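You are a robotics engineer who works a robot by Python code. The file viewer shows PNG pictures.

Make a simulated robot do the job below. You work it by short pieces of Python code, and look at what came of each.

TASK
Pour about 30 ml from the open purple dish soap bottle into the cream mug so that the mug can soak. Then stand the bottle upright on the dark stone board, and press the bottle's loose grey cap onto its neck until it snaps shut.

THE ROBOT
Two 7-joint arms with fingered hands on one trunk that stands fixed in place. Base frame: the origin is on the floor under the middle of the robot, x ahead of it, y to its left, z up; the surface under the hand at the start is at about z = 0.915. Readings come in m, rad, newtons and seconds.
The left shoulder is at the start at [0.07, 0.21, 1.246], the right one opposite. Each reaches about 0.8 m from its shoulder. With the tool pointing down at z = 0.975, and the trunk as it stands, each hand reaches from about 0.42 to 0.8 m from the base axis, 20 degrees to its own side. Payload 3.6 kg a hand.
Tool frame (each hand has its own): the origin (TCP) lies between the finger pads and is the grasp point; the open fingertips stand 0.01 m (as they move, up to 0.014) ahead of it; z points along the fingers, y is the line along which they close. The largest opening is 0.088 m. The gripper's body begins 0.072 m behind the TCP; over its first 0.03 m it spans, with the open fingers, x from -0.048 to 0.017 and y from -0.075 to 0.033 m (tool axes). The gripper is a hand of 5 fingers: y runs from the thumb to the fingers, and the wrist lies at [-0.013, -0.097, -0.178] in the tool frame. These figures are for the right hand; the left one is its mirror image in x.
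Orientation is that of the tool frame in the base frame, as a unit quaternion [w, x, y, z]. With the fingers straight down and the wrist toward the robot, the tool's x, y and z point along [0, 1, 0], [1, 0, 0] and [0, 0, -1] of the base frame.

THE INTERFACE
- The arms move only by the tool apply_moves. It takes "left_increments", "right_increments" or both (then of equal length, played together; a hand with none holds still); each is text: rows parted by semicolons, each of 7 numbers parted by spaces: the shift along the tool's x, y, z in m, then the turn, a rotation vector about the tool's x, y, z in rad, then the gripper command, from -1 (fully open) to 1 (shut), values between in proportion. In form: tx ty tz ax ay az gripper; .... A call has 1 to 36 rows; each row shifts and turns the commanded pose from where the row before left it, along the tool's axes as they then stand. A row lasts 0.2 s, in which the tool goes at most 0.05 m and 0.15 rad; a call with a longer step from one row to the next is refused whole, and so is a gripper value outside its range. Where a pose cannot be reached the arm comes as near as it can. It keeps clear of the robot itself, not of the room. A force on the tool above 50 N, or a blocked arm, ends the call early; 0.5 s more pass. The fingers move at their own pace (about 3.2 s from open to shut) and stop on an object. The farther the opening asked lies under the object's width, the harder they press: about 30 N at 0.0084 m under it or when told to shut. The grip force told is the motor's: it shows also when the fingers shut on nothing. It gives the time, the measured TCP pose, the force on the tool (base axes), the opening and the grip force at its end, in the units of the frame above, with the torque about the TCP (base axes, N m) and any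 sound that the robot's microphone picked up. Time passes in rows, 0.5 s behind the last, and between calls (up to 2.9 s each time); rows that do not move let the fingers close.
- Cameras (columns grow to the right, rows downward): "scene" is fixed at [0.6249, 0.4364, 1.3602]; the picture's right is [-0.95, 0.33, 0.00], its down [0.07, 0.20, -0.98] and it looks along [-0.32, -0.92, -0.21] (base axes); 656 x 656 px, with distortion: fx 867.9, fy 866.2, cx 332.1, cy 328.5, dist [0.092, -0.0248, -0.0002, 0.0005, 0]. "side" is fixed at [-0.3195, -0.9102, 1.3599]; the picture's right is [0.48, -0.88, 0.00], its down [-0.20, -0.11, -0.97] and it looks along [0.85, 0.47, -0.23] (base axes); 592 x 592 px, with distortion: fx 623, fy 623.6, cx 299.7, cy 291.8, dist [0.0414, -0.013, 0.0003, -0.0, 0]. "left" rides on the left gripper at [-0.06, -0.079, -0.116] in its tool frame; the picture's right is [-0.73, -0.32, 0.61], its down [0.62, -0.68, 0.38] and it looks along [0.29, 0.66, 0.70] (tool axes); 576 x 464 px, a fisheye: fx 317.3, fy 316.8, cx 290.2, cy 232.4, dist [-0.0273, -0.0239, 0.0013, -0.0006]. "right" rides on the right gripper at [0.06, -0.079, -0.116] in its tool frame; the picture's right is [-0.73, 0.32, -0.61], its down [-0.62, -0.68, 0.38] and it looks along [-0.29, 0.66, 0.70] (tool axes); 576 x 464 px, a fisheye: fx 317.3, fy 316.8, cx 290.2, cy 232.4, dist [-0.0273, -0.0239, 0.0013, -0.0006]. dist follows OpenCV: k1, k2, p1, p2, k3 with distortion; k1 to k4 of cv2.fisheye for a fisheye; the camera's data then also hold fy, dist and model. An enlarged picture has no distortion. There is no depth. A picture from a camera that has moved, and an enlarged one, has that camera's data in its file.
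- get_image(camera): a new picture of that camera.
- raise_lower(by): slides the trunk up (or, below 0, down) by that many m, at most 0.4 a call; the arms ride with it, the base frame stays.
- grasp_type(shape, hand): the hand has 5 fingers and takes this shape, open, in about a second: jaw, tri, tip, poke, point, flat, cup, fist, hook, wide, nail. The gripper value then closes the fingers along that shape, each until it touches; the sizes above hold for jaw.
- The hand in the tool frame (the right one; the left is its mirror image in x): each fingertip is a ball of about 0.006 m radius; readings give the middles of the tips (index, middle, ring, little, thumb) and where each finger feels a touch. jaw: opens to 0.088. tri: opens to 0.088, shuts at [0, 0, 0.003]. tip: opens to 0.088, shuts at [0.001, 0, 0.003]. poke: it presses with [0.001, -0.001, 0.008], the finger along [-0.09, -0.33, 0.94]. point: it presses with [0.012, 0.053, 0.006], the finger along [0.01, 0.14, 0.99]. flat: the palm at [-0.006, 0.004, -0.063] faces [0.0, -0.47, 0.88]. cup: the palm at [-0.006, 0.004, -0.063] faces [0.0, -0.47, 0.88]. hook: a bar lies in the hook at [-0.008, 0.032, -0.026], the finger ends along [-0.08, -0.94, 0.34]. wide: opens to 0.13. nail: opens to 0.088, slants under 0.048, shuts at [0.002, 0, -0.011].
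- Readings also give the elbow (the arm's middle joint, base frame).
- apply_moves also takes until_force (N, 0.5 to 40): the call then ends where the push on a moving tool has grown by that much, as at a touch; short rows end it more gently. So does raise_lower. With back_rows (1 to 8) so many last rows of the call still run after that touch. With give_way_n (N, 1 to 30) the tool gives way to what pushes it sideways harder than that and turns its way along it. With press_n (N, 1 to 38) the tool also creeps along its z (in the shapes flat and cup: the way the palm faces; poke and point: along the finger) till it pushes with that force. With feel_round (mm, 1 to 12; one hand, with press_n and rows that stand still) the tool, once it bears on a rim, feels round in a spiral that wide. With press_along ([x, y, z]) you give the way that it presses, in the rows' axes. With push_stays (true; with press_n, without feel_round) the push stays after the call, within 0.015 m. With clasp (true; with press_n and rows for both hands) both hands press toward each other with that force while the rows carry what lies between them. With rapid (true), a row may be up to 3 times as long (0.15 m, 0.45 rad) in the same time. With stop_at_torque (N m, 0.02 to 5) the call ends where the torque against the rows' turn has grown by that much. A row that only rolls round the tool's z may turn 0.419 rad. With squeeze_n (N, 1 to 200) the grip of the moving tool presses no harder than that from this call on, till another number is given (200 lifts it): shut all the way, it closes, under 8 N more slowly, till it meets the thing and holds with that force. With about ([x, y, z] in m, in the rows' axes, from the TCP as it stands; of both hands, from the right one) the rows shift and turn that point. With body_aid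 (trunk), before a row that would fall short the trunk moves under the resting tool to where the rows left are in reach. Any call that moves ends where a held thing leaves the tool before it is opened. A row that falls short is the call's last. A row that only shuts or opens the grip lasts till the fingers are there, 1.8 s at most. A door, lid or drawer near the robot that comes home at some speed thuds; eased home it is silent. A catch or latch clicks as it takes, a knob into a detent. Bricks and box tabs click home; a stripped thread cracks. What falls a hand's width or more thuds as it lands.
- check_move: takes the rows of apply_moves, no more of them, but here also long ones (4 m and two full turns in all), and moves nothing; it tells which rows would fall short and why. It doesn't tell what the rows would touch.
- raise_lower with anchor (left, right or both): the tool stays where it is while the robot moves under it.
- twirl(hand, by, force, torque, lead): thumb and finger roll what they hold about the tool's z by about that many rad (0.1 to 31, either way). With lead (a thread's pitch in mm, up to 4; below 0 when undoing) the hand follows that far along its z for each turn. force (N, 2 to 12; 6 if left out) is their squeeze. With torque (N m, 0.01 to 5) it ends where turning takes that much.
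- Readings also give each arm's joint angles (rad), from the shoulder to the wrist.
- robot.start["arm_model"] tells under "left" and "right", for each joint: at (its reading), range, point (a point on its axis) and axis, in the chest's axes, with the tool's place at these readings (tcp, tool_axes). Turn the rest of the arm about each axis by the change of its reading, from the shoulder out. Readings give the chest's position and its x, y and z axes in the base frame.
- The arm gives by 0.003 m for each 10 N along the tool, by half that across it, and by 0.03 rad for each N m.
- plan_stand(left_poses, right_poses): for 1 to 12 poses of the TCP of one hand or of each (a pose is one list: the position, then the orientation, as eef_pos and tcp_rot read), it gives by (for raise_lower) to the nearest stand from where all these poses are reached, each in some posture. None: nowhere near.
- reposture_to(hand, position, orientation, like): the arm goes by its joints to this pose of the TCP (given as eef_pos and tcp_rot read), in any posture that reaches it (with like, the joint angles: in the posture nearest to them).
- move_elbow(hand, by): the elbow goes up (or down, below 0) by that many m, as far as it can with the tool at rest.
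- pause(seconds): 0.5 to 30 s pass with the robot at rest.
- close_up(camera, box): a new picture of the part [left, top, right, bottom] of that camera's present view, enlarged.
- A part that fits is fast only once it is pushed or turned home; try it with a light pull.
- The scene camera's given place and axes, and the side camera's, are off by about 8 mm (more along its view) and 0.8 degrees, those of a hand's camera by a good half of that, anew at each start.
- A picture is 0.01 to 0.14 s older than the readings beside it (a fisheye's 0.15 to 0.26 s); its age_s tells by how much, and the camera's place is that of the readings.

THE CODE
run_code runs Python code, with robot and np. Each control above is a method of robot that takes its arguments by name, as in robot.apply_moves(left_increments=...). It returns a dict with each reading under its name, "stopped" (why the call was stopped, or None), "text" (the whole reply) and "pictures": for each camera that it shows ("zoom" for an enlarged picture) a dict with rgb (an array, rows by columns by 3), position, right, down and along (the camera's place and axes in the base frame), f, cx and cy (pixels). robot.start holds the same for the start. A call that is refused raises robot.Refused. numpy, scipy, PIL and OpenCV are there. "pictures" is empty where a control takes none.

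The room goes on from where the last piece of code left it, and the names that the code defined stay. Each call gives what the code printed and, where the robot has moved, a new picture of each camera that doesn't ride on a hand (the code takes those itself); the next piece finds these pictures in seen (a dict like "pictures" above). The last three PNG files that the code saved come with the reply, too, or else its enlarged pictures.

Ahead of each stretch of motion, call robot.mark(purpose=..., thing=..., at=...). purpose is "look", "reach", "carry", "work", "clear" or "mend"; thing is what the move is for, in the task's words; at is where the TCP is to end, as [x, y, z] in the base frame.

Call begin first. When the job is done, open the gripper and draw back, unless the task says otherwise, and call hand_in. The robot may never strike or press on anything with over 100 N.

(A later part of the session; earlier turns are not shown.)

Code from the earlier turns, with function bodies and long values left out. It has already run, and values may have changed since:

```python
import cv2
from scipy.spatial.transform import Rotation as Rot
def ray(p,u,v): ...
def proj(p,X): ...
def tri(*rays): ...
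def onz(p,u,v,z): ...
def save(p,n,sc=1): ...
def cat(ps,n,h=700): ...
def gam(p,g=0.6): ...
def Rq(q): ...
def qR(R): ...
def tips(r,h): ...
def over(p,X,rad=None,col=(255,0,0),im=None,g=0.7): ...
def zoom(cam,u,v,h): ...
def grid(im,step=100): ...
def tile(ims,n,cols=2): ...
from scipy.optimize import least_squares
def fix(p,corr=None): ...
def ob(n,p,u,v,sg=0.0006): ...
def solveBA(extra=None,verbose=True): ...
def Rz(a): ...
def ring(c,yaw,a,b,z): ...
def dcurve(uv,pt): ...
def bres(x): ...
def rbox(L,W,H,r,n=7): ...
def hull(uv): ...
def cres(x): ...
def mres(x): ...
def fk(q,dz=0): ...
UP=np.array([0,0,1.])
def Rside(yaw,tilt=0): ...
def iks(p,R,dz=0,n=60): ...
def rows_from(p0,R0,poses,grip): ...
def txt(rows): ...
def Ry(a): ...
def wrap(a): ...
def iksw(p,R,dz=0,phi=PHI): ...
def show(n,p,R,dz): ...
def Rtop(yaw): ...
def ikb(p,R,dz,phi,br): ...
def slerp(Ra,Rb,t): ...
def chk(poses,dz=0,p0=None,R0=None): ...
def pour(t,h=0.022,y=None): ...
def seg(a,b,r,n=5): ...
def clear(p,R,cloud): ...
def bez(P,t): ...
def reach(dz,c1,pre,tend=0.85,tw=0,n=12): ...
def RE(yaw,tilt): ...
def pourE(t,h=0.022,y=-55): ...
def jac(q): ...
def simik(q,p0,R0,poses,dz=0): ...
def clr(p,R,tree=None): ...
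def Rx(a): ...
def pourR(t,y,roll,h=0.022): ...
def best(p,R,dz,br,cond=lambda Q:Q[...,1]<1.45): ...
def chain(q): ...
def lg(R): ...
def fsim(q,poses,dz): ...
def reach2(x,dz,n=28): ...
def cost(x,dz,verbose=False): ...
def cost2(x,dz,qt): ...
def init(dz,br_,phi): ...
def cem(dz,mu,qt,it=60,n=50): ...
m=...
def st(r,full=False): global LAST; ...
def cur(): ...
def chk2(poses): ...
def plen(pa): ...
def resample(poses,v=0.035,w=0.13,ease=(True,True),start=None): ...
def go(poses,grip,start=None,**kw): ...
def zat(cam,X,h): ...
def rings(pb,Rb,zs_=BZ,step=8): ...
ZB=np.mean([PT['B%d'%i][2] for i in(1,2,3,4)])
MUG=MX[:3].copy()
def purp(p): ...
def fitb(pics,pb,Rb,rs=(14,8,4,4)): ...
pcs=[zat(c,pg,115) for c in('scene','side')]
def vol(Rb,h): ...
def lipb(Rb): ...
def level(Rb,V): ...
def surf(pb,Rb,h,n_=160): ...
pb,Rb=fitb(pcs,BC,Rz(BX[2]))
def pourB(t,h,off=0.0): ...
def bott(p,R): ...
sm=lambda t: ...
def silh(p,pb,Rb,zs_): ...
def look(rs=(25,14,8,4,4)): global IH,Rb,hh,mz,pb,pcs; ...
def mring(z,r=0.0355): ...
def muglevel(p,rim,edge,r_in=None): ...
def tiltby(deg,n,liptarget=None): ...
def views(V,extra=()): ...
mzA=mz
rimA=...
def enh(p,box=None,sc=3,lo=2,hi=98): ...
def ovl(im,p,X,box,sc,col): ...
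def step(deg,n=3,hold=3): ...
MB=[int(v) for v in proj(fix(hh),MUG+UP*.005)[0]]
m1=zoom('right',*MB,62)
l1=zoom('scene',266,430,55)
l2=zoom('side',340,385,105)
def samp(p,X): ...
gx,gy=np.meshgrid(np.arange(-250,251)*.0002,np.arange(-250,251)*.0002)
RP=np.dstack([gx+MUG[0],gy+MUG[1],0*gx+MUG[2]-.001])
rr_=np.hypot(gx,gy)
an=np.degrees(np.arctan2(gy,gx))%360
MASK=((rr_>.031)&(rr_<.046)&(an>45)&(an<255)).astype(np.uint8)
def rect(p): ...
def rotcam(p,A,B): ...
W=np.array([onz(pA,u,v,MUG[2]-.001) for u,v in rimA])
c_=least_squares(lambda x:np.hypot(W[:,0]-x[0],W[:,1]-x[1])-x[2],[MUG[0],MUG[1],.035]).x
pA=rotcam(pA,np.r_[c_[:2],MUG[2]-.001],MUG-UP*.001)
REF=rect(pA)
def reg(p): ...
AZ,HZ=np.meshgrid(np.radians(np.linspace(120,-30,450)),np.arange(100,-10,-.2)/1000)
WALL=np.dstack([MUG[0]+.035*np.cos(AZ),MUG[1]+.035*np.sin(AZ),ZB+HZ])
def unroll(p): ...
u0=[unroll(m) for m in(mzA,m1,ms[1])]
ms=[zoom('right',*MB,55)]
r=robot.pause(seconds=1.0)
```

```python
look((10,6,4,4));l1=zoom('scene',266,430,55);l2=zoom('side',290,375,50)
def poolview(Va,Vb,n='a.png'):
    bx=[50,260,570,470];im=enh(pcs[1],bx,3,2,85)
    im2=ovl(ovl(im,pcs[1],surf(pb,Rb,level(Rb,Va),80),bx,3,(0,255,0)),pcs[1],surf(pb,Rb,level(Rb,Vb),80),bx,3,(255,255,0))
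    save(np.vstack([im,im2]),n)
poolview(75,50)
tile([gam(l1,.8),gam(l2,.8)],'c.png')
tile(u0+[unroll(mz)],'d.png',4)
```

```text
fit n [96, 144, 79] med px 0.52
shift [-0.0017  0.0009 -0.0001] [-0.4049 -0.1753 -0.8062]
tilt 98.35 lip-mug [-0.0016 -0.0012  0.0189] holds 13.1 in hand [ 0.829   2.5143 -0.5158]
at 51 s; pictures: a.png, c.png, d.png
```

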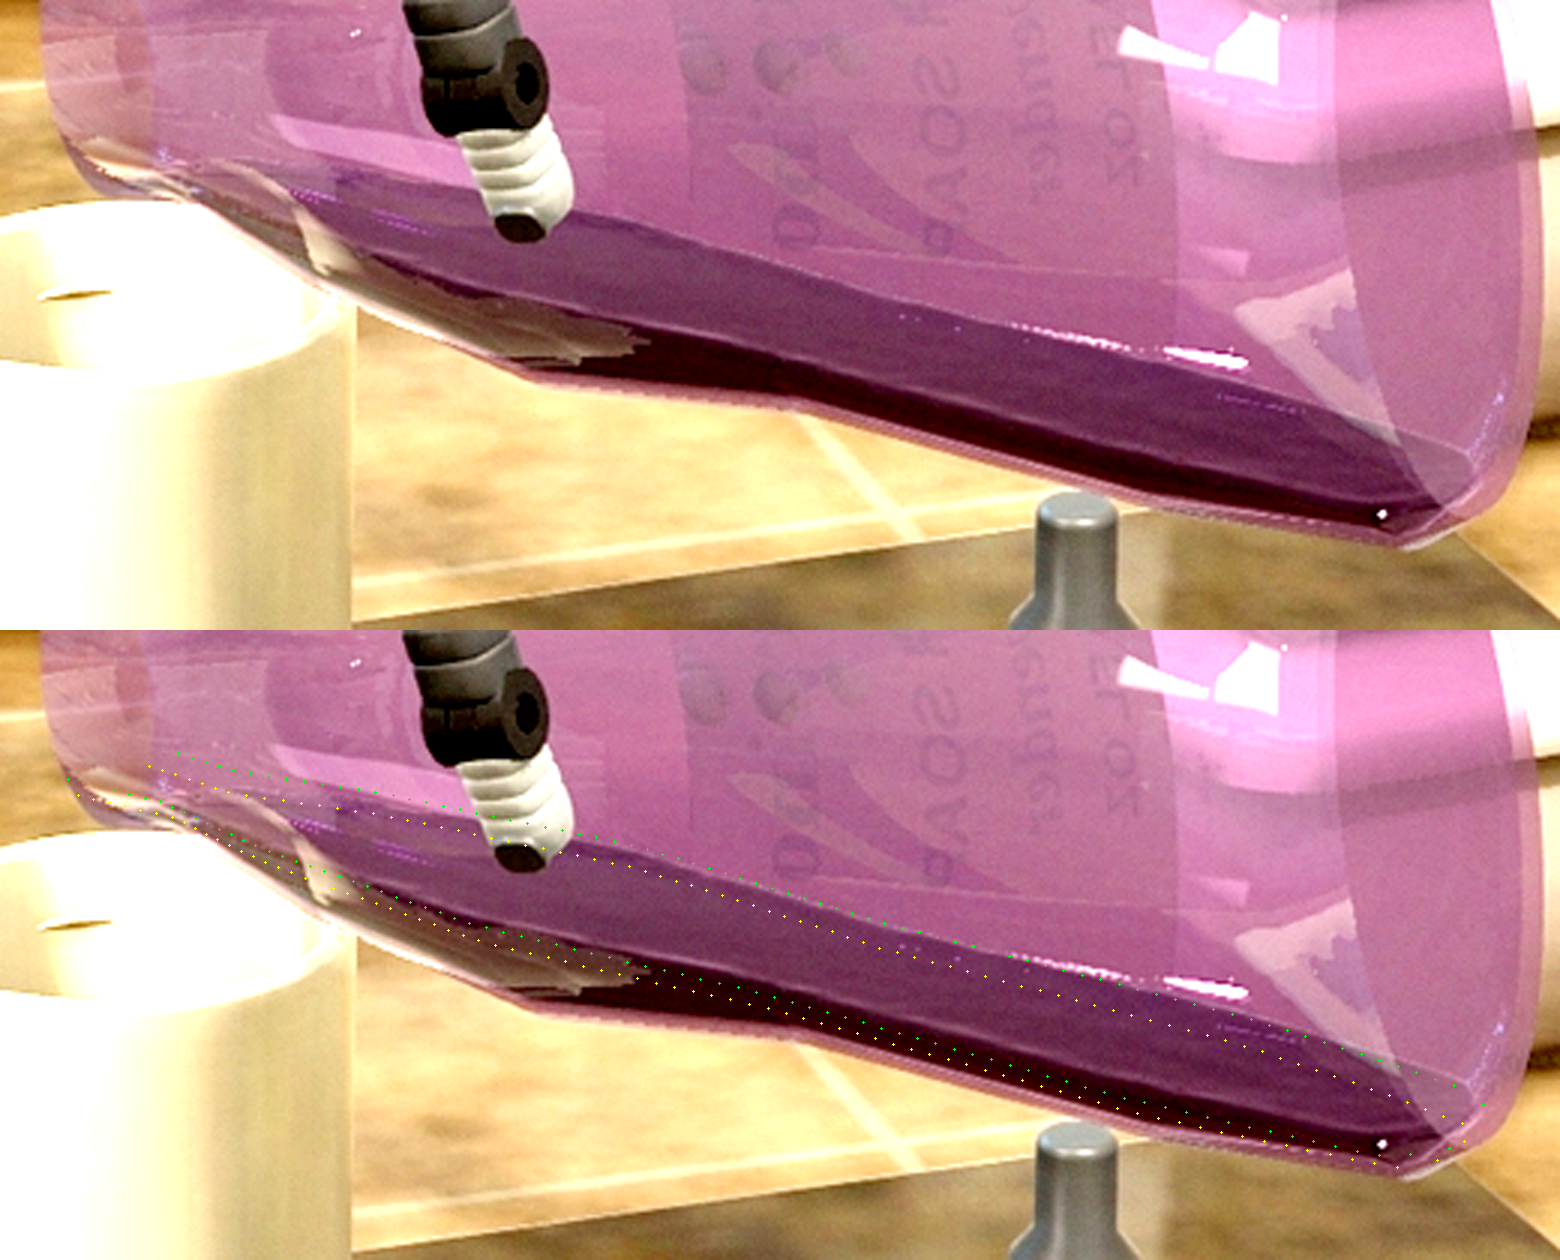

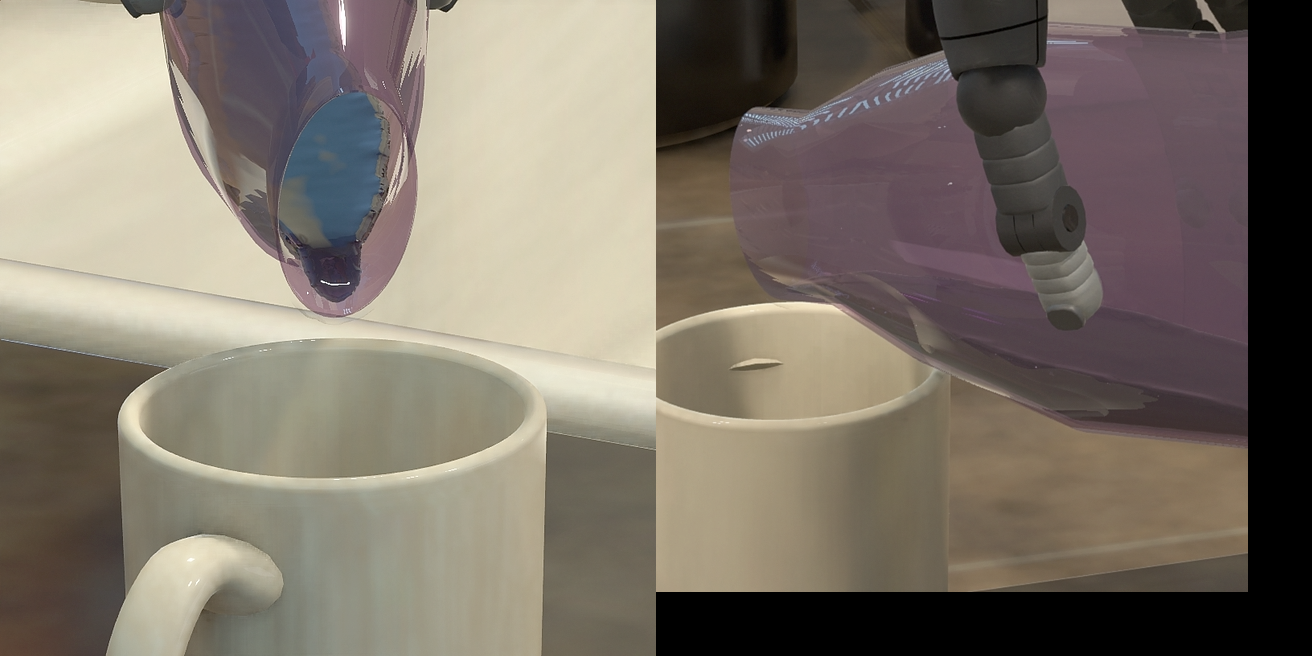

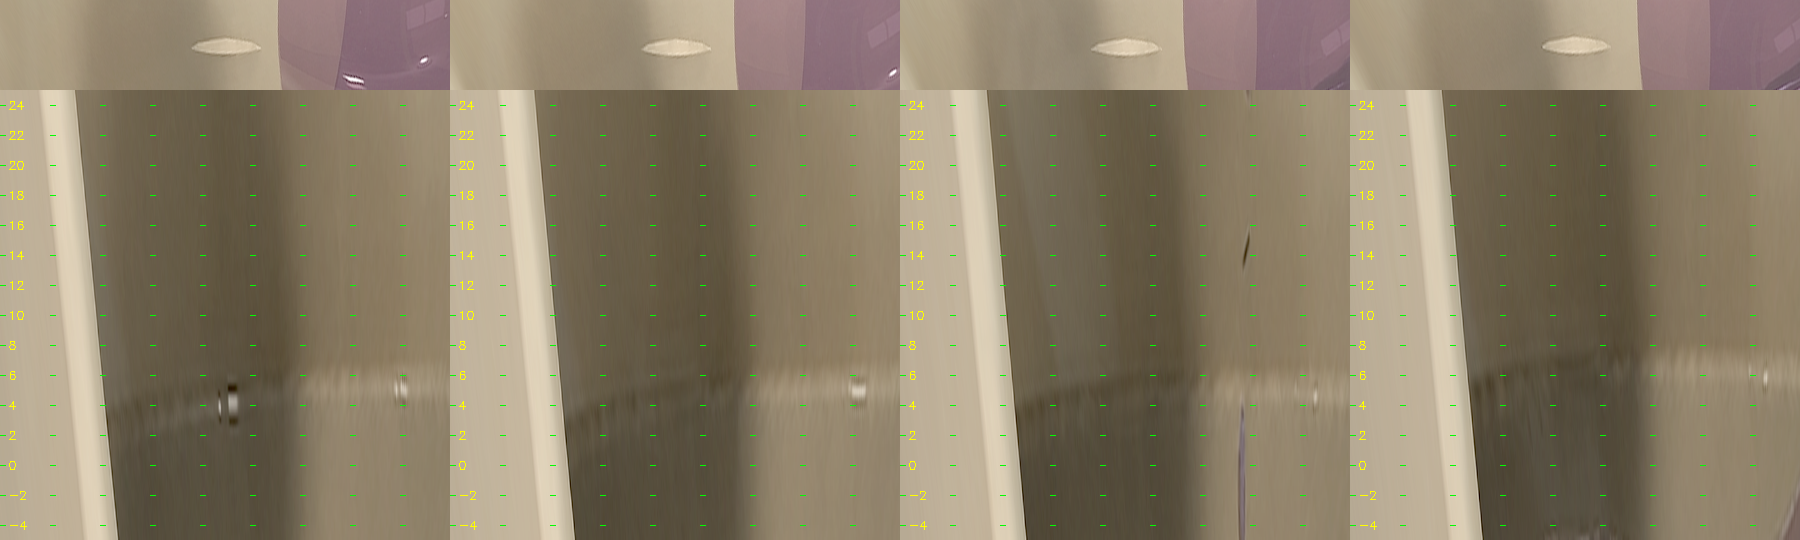

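```python
def peek(n='a.png'):
    global m,l1,l2
    m=zoom('right',*MB,58);l1=zoom('scene',266,430,55)
    tile([grid(gam(m),50),gam(l1,.8),unroll(m)],n,3)
step(1.0);peek()
```

```text
stopped None
t: 52.9
right_eef_pos: [0.3653, -0.5694, 1.0841]
right_tcp_rot: [0.098, 0.751, 0.651, -0.054]
right_force: [0.0, -1.1, -0.8]
right_mean force: [-0.01, 0.01, -1.26]
right_wrist_torque: [0.03, -0.04, 0.01]
right_opening: 0.0389
right_gripper_force: 23.7
right_shape: jaw
right_fingertips: [[0.0044, 0.0277, 0.0027], [-0.0088, 0.0294, 0.0023], [-0.023, 0.0292, 0.0], [-0.0369, 0.0279, -0.0104], [-0.0006, -0.029, 0.0025]]
right_touch: [[0.0048, 0.0252, 0.0042], [-0.0085, 0.0245, 0.0031], [-0.0226, 0.0249, 0.0005], [-0.036, 0.0258, -0.009], [0.0, -0.0263, 0.0022]]
right_joint angles: [-0.841, 1.009, 1.012, 2.0, 1.023, -1.084, 0.044]
right_elbow: [-0.0261, -0.4837, 1.1982]
right joints allow a turn about the tool's z of: [0.873, -1.222]
trunk travel left (down, up): [-0.841, 0.099]
chest position: [0.0013, -0.0031, 1.3051]
chest axes: [[1.0, 0.0, -0.0016], [0.0, 1.0, 0.0019], [0.0016, -0.0019, 1.0]]
err [ 0.0012  0.0016 -0.0016] [0.034  0.2292 0.0075]
at 53 s; pictures: scene, side, a.png
```

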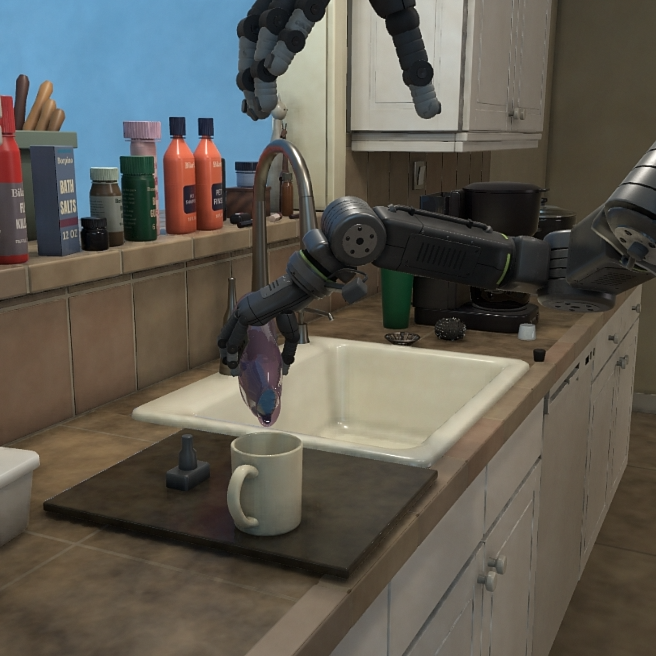

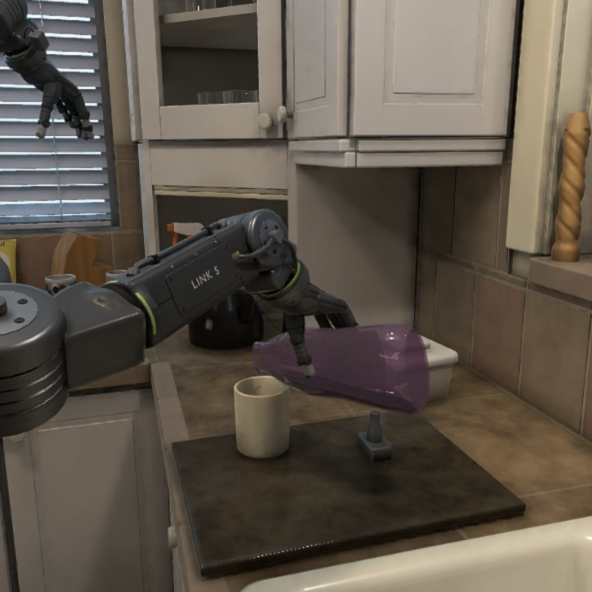

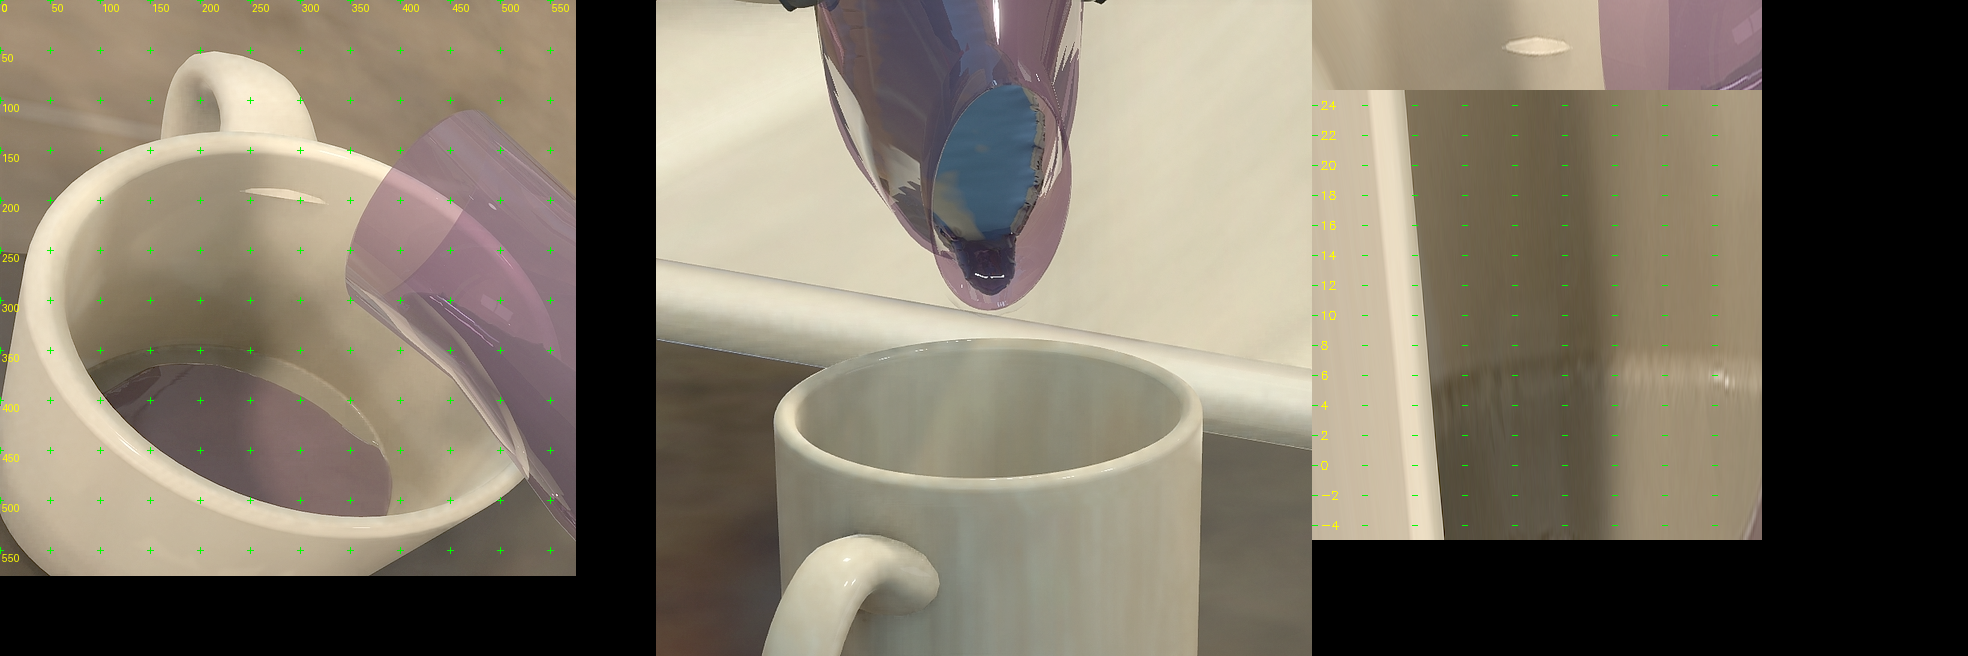

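```python
for t in range(96,110):
    Rb_=Ry(np.radians(t))[0];print(t,[round(vol(Rb_,Rb_[2]@np.array([r_,0,.2515]))) for r_ in(.0168,.0125,.010)],end='; ')
print()
step(1.0);peek()
```

```text
96 [87, 126, 150]; 97 [67, 104, 127]; 98 [50, 83, 105]; 99 [35, 65, 85]; 100 [25, 50, 67]; 101 [19, 38, 53]; 102 [14, 30, 42]; 103 [11, 24, 34]; 104 [8, 20, 29]; 105 [6, 16, 24]; 106 [4, 13, 20]; 107 [2, 10, 17]; 108 [1, 8, 14]; 109 [1, 6, 11]; 
stopped None
t: 54.2
right_eef_pos: [0.3642, -0.569, 1.0875]
right_tcp_rot: [0.102, 0.75, 0.651, -0.059]
right_force: [0.3, -0.6, -1.7]
right_mean force: [0.0, 0.39, -1.18]
right_wrist_torque: [0.02, 0.03, 0.04]
right_opening: 0.0389
right_gripper_force: 23.9
right_shape: jaw
right_fingertips: [[0.0044, 0.0277, 0.0027], [-0.0088, 0.0294, 0.0023], [-0.023, 0.0292, 0.0], [-0.0369, 0.0279, -0.0104], [-0.0006, -0.029, 0.0025]]
right_touch: [[0.0058, 0.0253, 0.0036], [-0.0088, 0.0253, 0.0036], [-0.0227, 0.0247, 0.0002], [-0.0361, 0.0246, -0.0089], [-0.0002, -0.0261, 0.0017]]
right_joint angles: [-0.845, 1.005, 1.018, 2.012, 1.007, -1.091, 0.047]
right_elbow: [-0.0285, -0.4863, 1.1967]
right joints allow a turn about the tool's z of: [0.698, -1.222]
trunk travel left (down, up): [-0.841, 0.099]
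chest position: [0.0013, -0.0031, 1.3051]
chest axes: [[1.0, 0.0, -0.0016], [0.0, 1.0, 0.0019], [0.0016, -0.0019, 1.0]]
err [-0.0012 -0.0003  0.0015] [ 0.2577 -0.0286  0.0431]
at 54 s; pictures: scene, side, a.png
```

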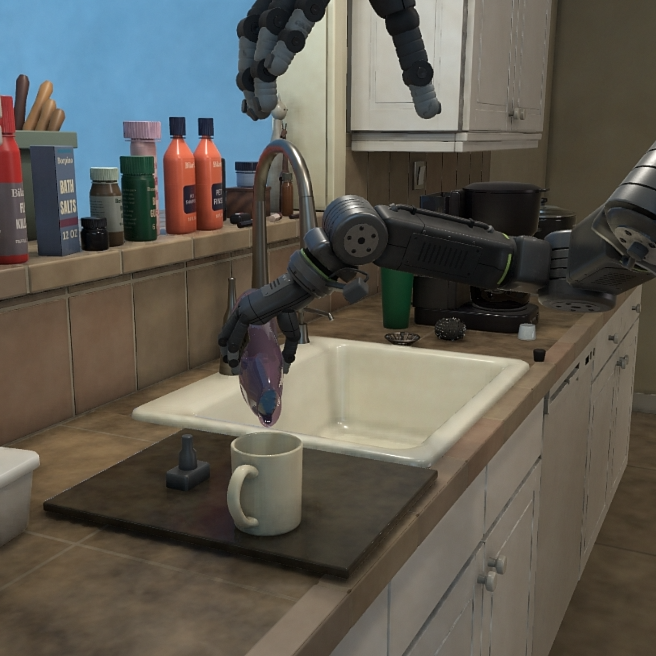

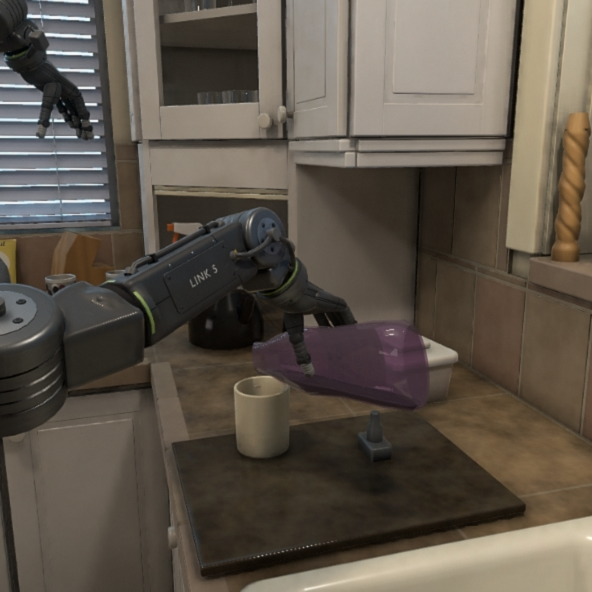

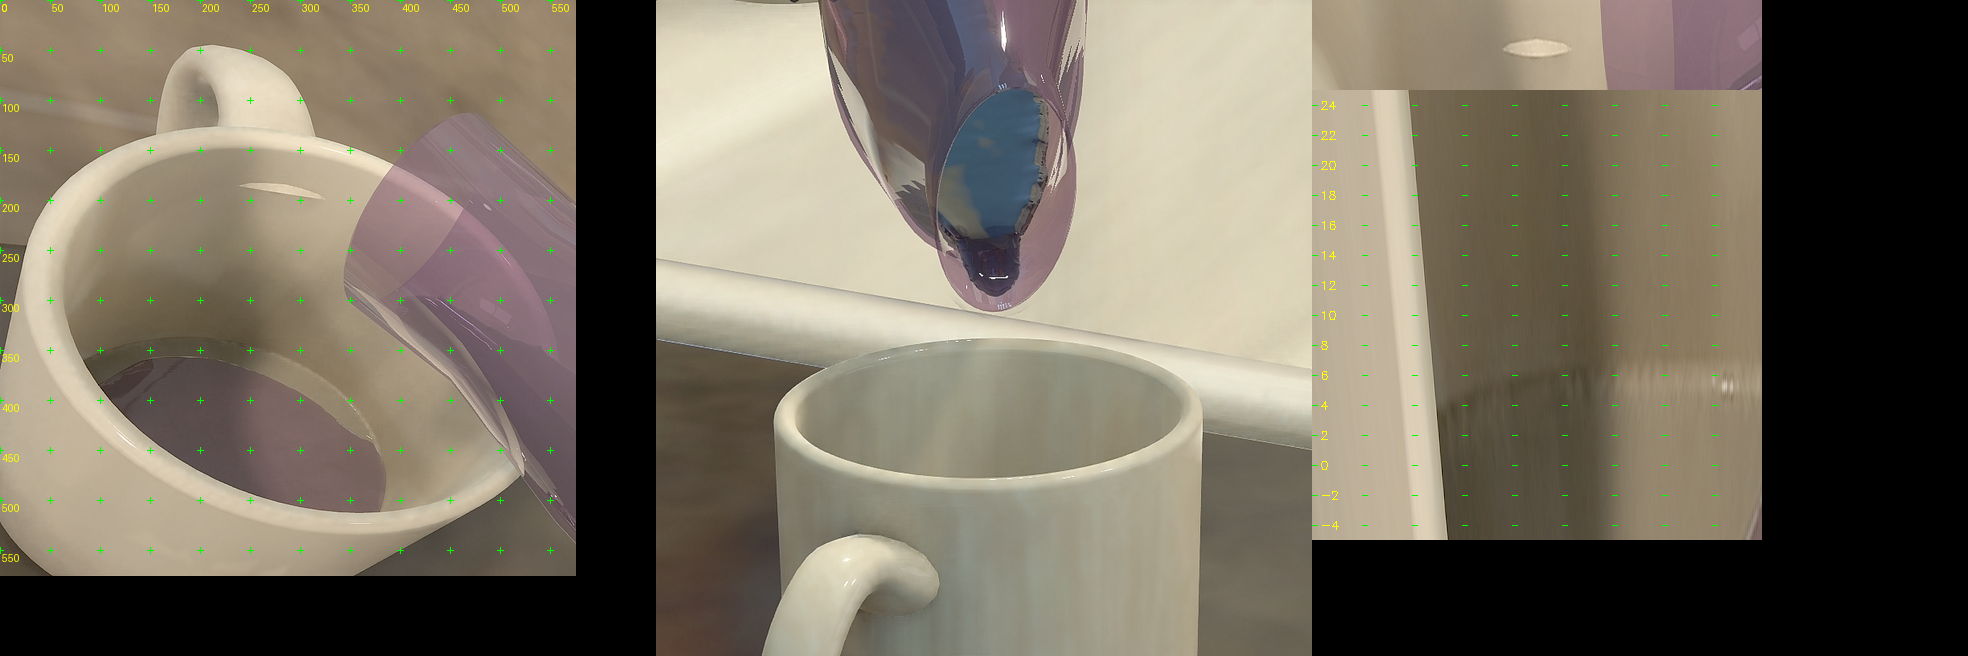

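```python
look((10,6,4,4));poolview(75,50)
bx=[60,100,440,440];im=enh(hh,bx,3,2,85)
save(ovl(ovl(im,hh,surf(pb,Rb,level(Rb,75),60),bx,3,(0,255,0)),hh,surf(pb,Rb,level(Rb,50),60),bx,3,(255,255,0)),'b.png')
n1=zoom('scene',266,408,27);n2=zoom('side',275,365,30);n3=zoom('right',112,180,30)
tile([gam(n1,.6),enh(n2,None,1,2,80),enh(n3,None,1,2,90)],'c.png',3)
```

```text
fit n [92, 145, 82] med px 0.47
shift [-0.0003 -0.0013 -0.0005] [ 0.3076 -0.2191  0.0192]
tilt 99.76 lip-mug [-0.002  -0.0006  0.0201] holds 7.1 in hand [ 0.6558  2.8481 -0.4767]
at 54 s; pictures: a.png, b.png, c.png
```

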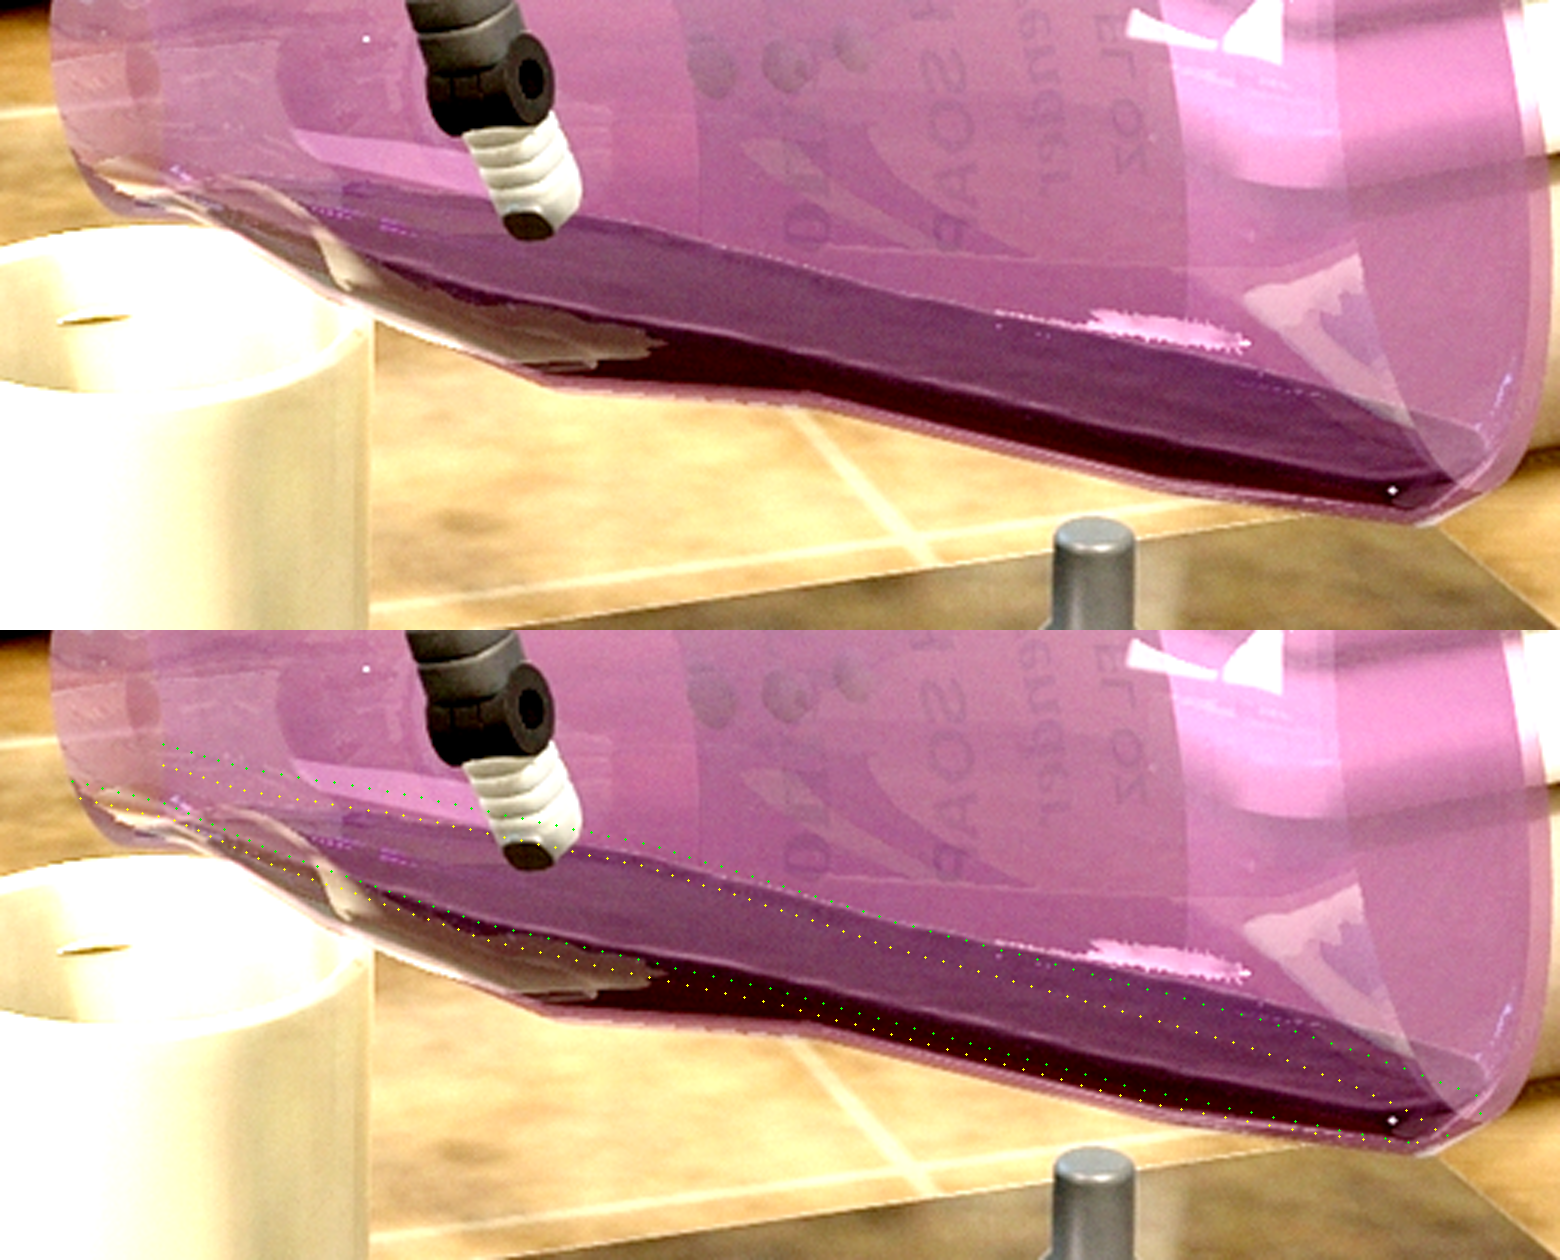

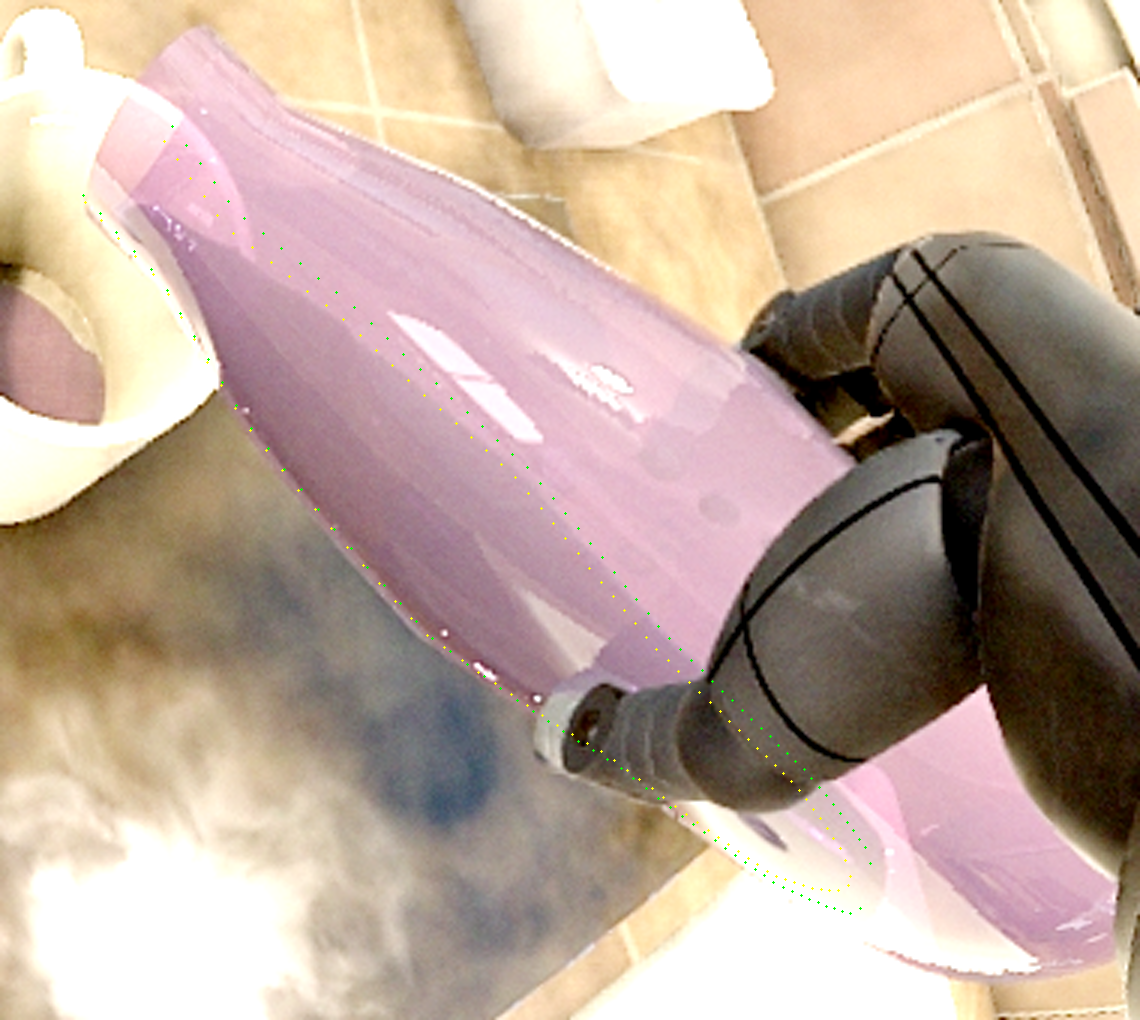

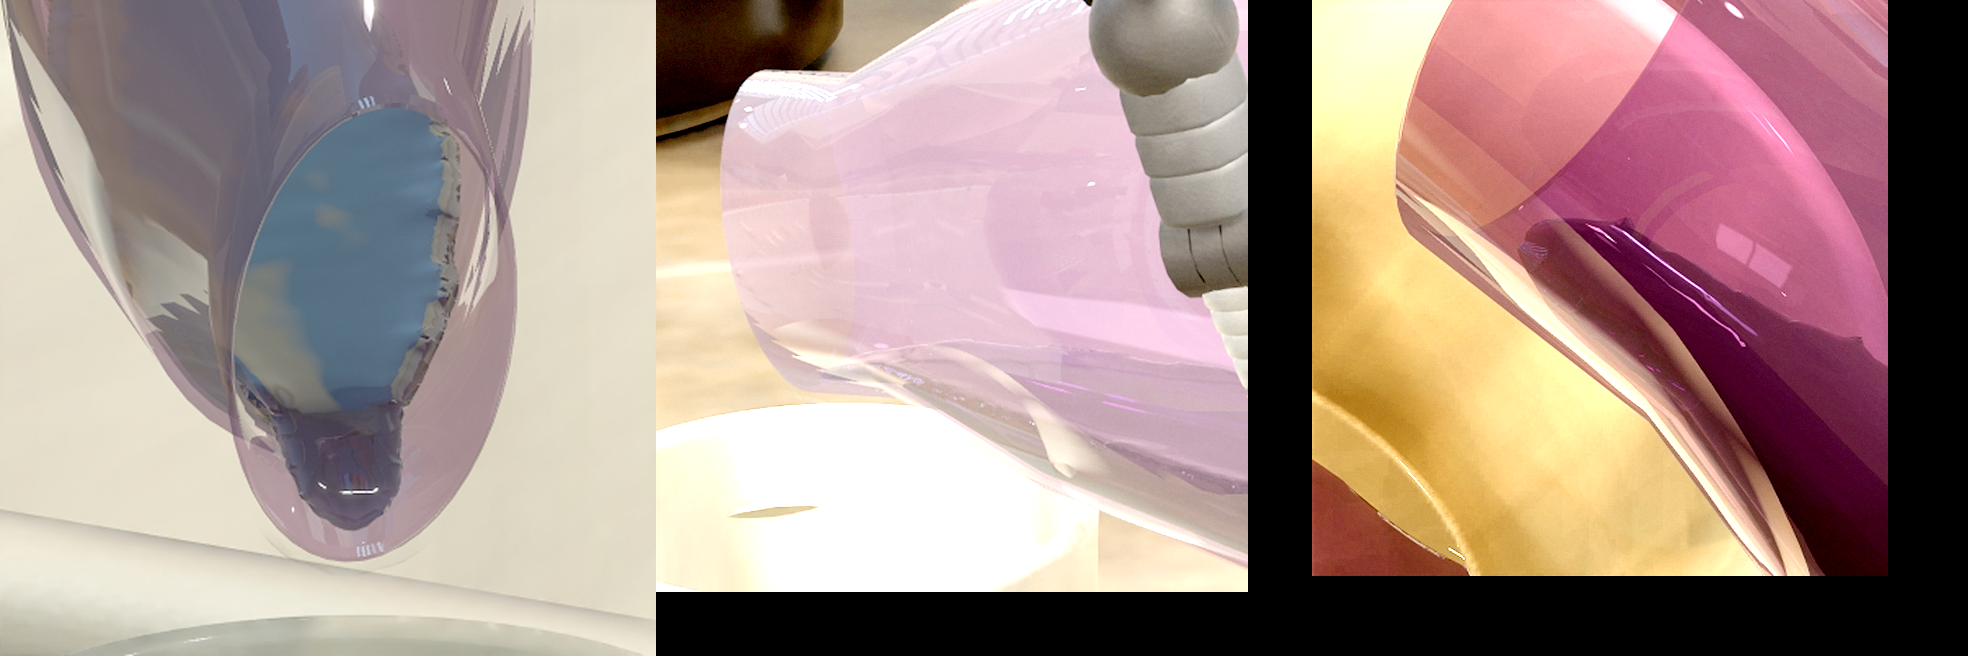

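```python
step(-2.0,1,3);peek()
l2=zoom('side',340,385,105);save(enh(l2,[40,220,570,430],3,2,85),'b.png')
```

```text
stopped None
t: 55.2
right_eef_pos: [0.3641, -0.5703, 1.0841]
right_tcp_rot: [0.094, 0.751, 0.652, -0.047]
right_force: [-0.2, -0.3, -1.2]
right_mean force: [0.23, 0.3, -1.42]
right_wrist_torque: [0.01, 0.0, -0.02]
right_opening: 0.0389
right_gripper_force: 23.6
right_shape: jaw
right_fingertips: [[0.0044, 0.0277, 0.0027], [-0.0088, 0.0294, 0.0023], [-0.023, 0.0292, 0.0], [-0.0369, 0.0279, -0.0104], [-0.0006, -0.029, 0.0025]]
right_touch: [[0.0044, 0.0253, 0.0045], [-0.0088, 0.0251, 0.0031], [-0.0234, 0.0247, 0.0002], [-0.0354, 0.0248, -0.0089], [-0.0002, -0.026, 0.0018]]
right_joint angles: [-0.838, 0.998, 1.014, 1.991, 1.044, -1.079, 0.03]
right_elbow: [-0.0252, -0.482, 1.1974]
right joints allow a turn about the tool's z of: [0.873, -1.222]
trunk travel left (down, up): [-0.841, 0.099]
chest position: [0.0013, -0.003, 1.3051]
chest axes: [[1.0, 0.0, -0.0016], [0.0, 1.0, 0.0019], [0.0016, -0.0019, 1.0]]
err [0.0001 0.     0.0004] [-0.3717 -0.1     0.0947]
at 55 s; pictures: scene, side, a.png, b.png
```

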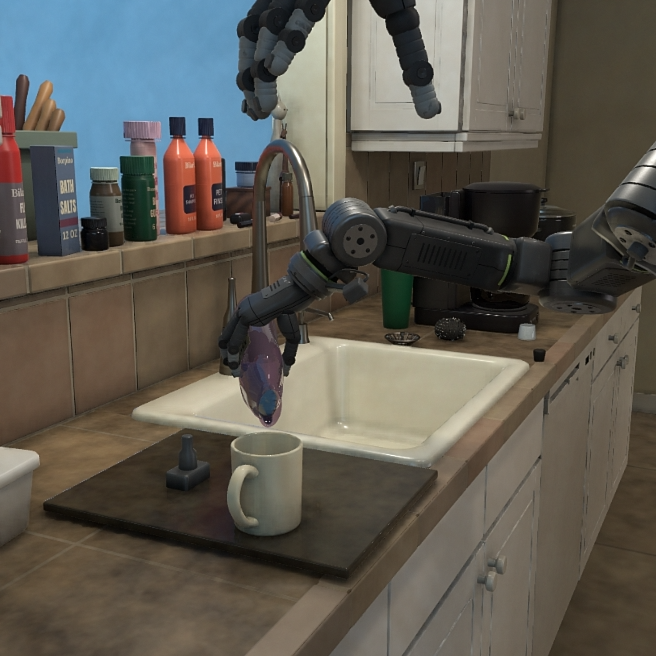

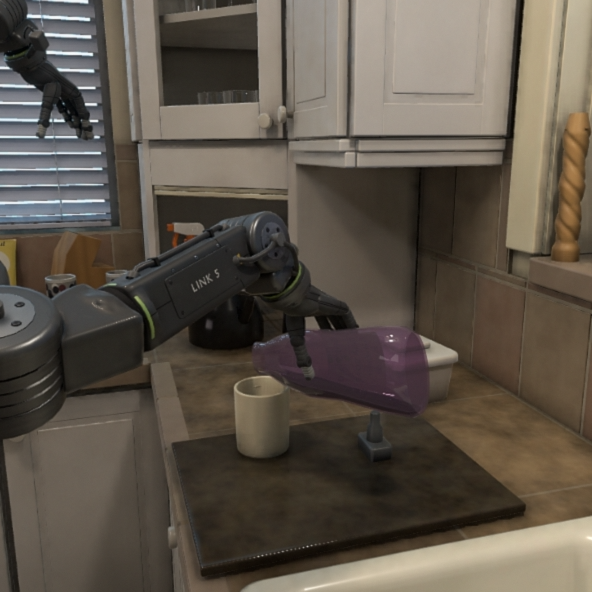

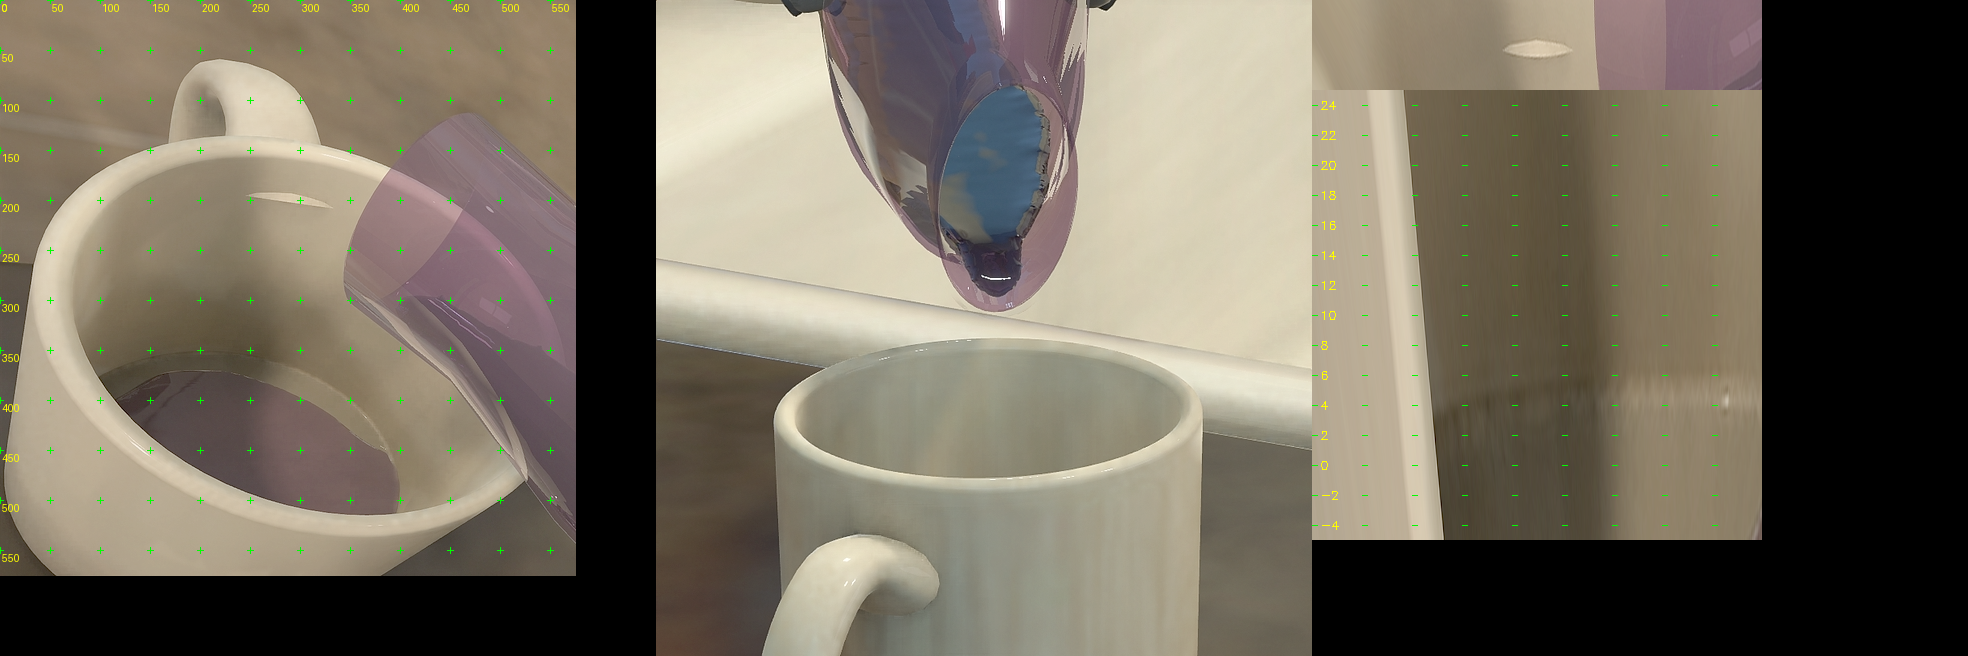

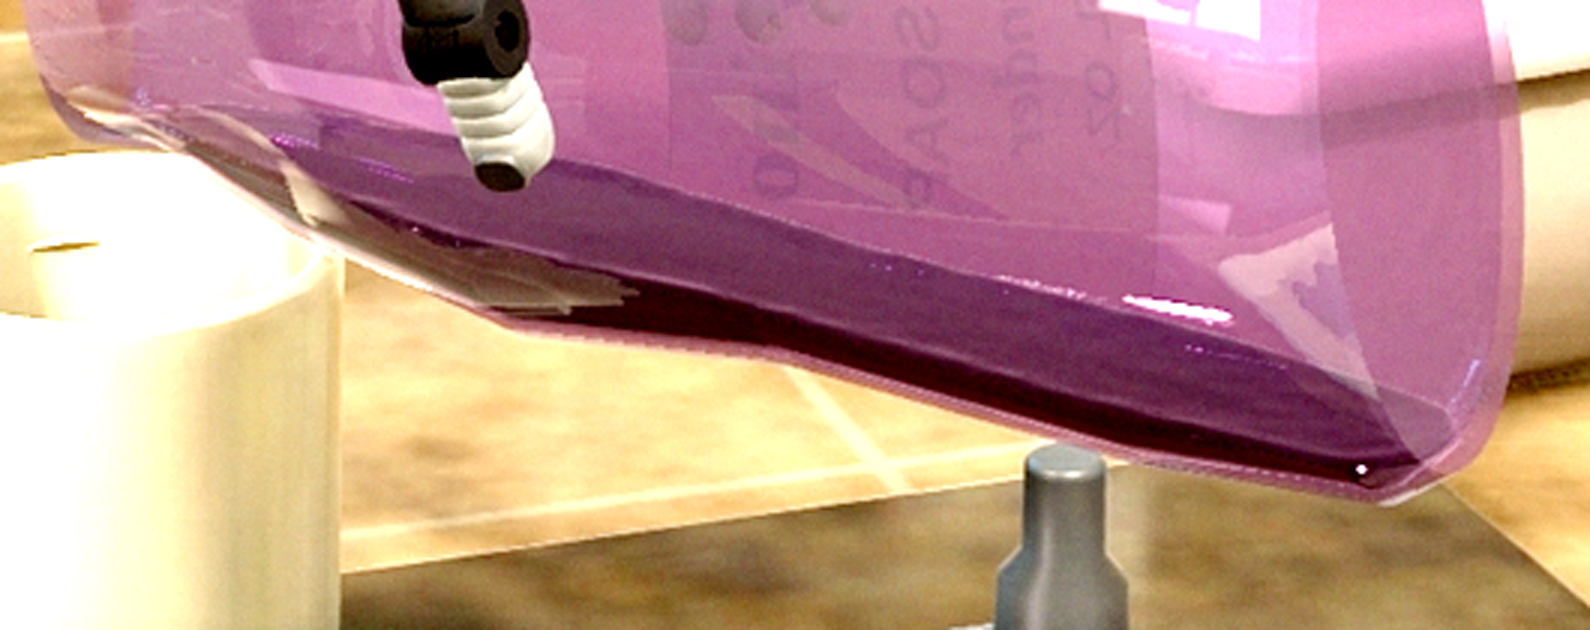

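```python
pb,Rb=bott(*cur())
mv=tiltby(-5.5,3,MUG+UP*0.022)
robot.mark(purpose='work',thing='pour soap into the cream mug',at=mv[-1][0].tolist())
go(mv+[mv[-1]]*3,1);peek()
l2=zoom('side',340,385,105);save(enh(l2,[40,220,570,440],3,2,85),'b.png')
```

```text
stopped None
t: 56.5
right_eef_pos: [0.3664, -0.5732, 1.0754]
right_tcp_rot: [0.063, 0.755, 0.653, -0.008]
right_force: [0.7, 0.1, -1.5]
right_mean force: [0.14, -0.2, -1.29]
right_wrist_torque: [0.01, 0.03, -0.02]
right_opening: 0.0389
right_gripper_force: 23.6
right_shape: jaw
right_fingertips: [[0.0044, 0.0277, 0.0027], [-0.0088, 0.0294, 0.0023], [-0.0228, 0.0278, 0.0002], [-0.0369, 0.0279, -0.0104], [-0.0006, -0.029, 0.0025]]
right_touch: [[0.005, 0.0248, 0.0044], [-0.0095, 0.0254, 0.003], [-0.0237, 0.0239, -0.0001], [-0.036, 0.0234, -0.0095], [-0.0002, -0.0262, 0.0017]]
right_joint angles: [-0.813, 0.995, 0.998, 1.918, 1.154, -1.051, -0.021]
right_elbow: [-0.0247, -0.4798, 1.1964]
right joints allow a turn about the tool's z of: [0.873, -1.222]
trunk travel left (down, up): [-0.841, 0.099]
chest position: [0.0013, -0.0031, 1.3051]
chest axes: [[1.0, 0.0, -0.0016], [0.0, 1.0, 0.0019], [0.0016, -0.0019, 1.0]]
err [ 0.0008 -0.0006 -0.0001] [ 0.2052 -0.1487  0.0349]
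at 57 s; pictures: scene, side, a.png, b.png
```

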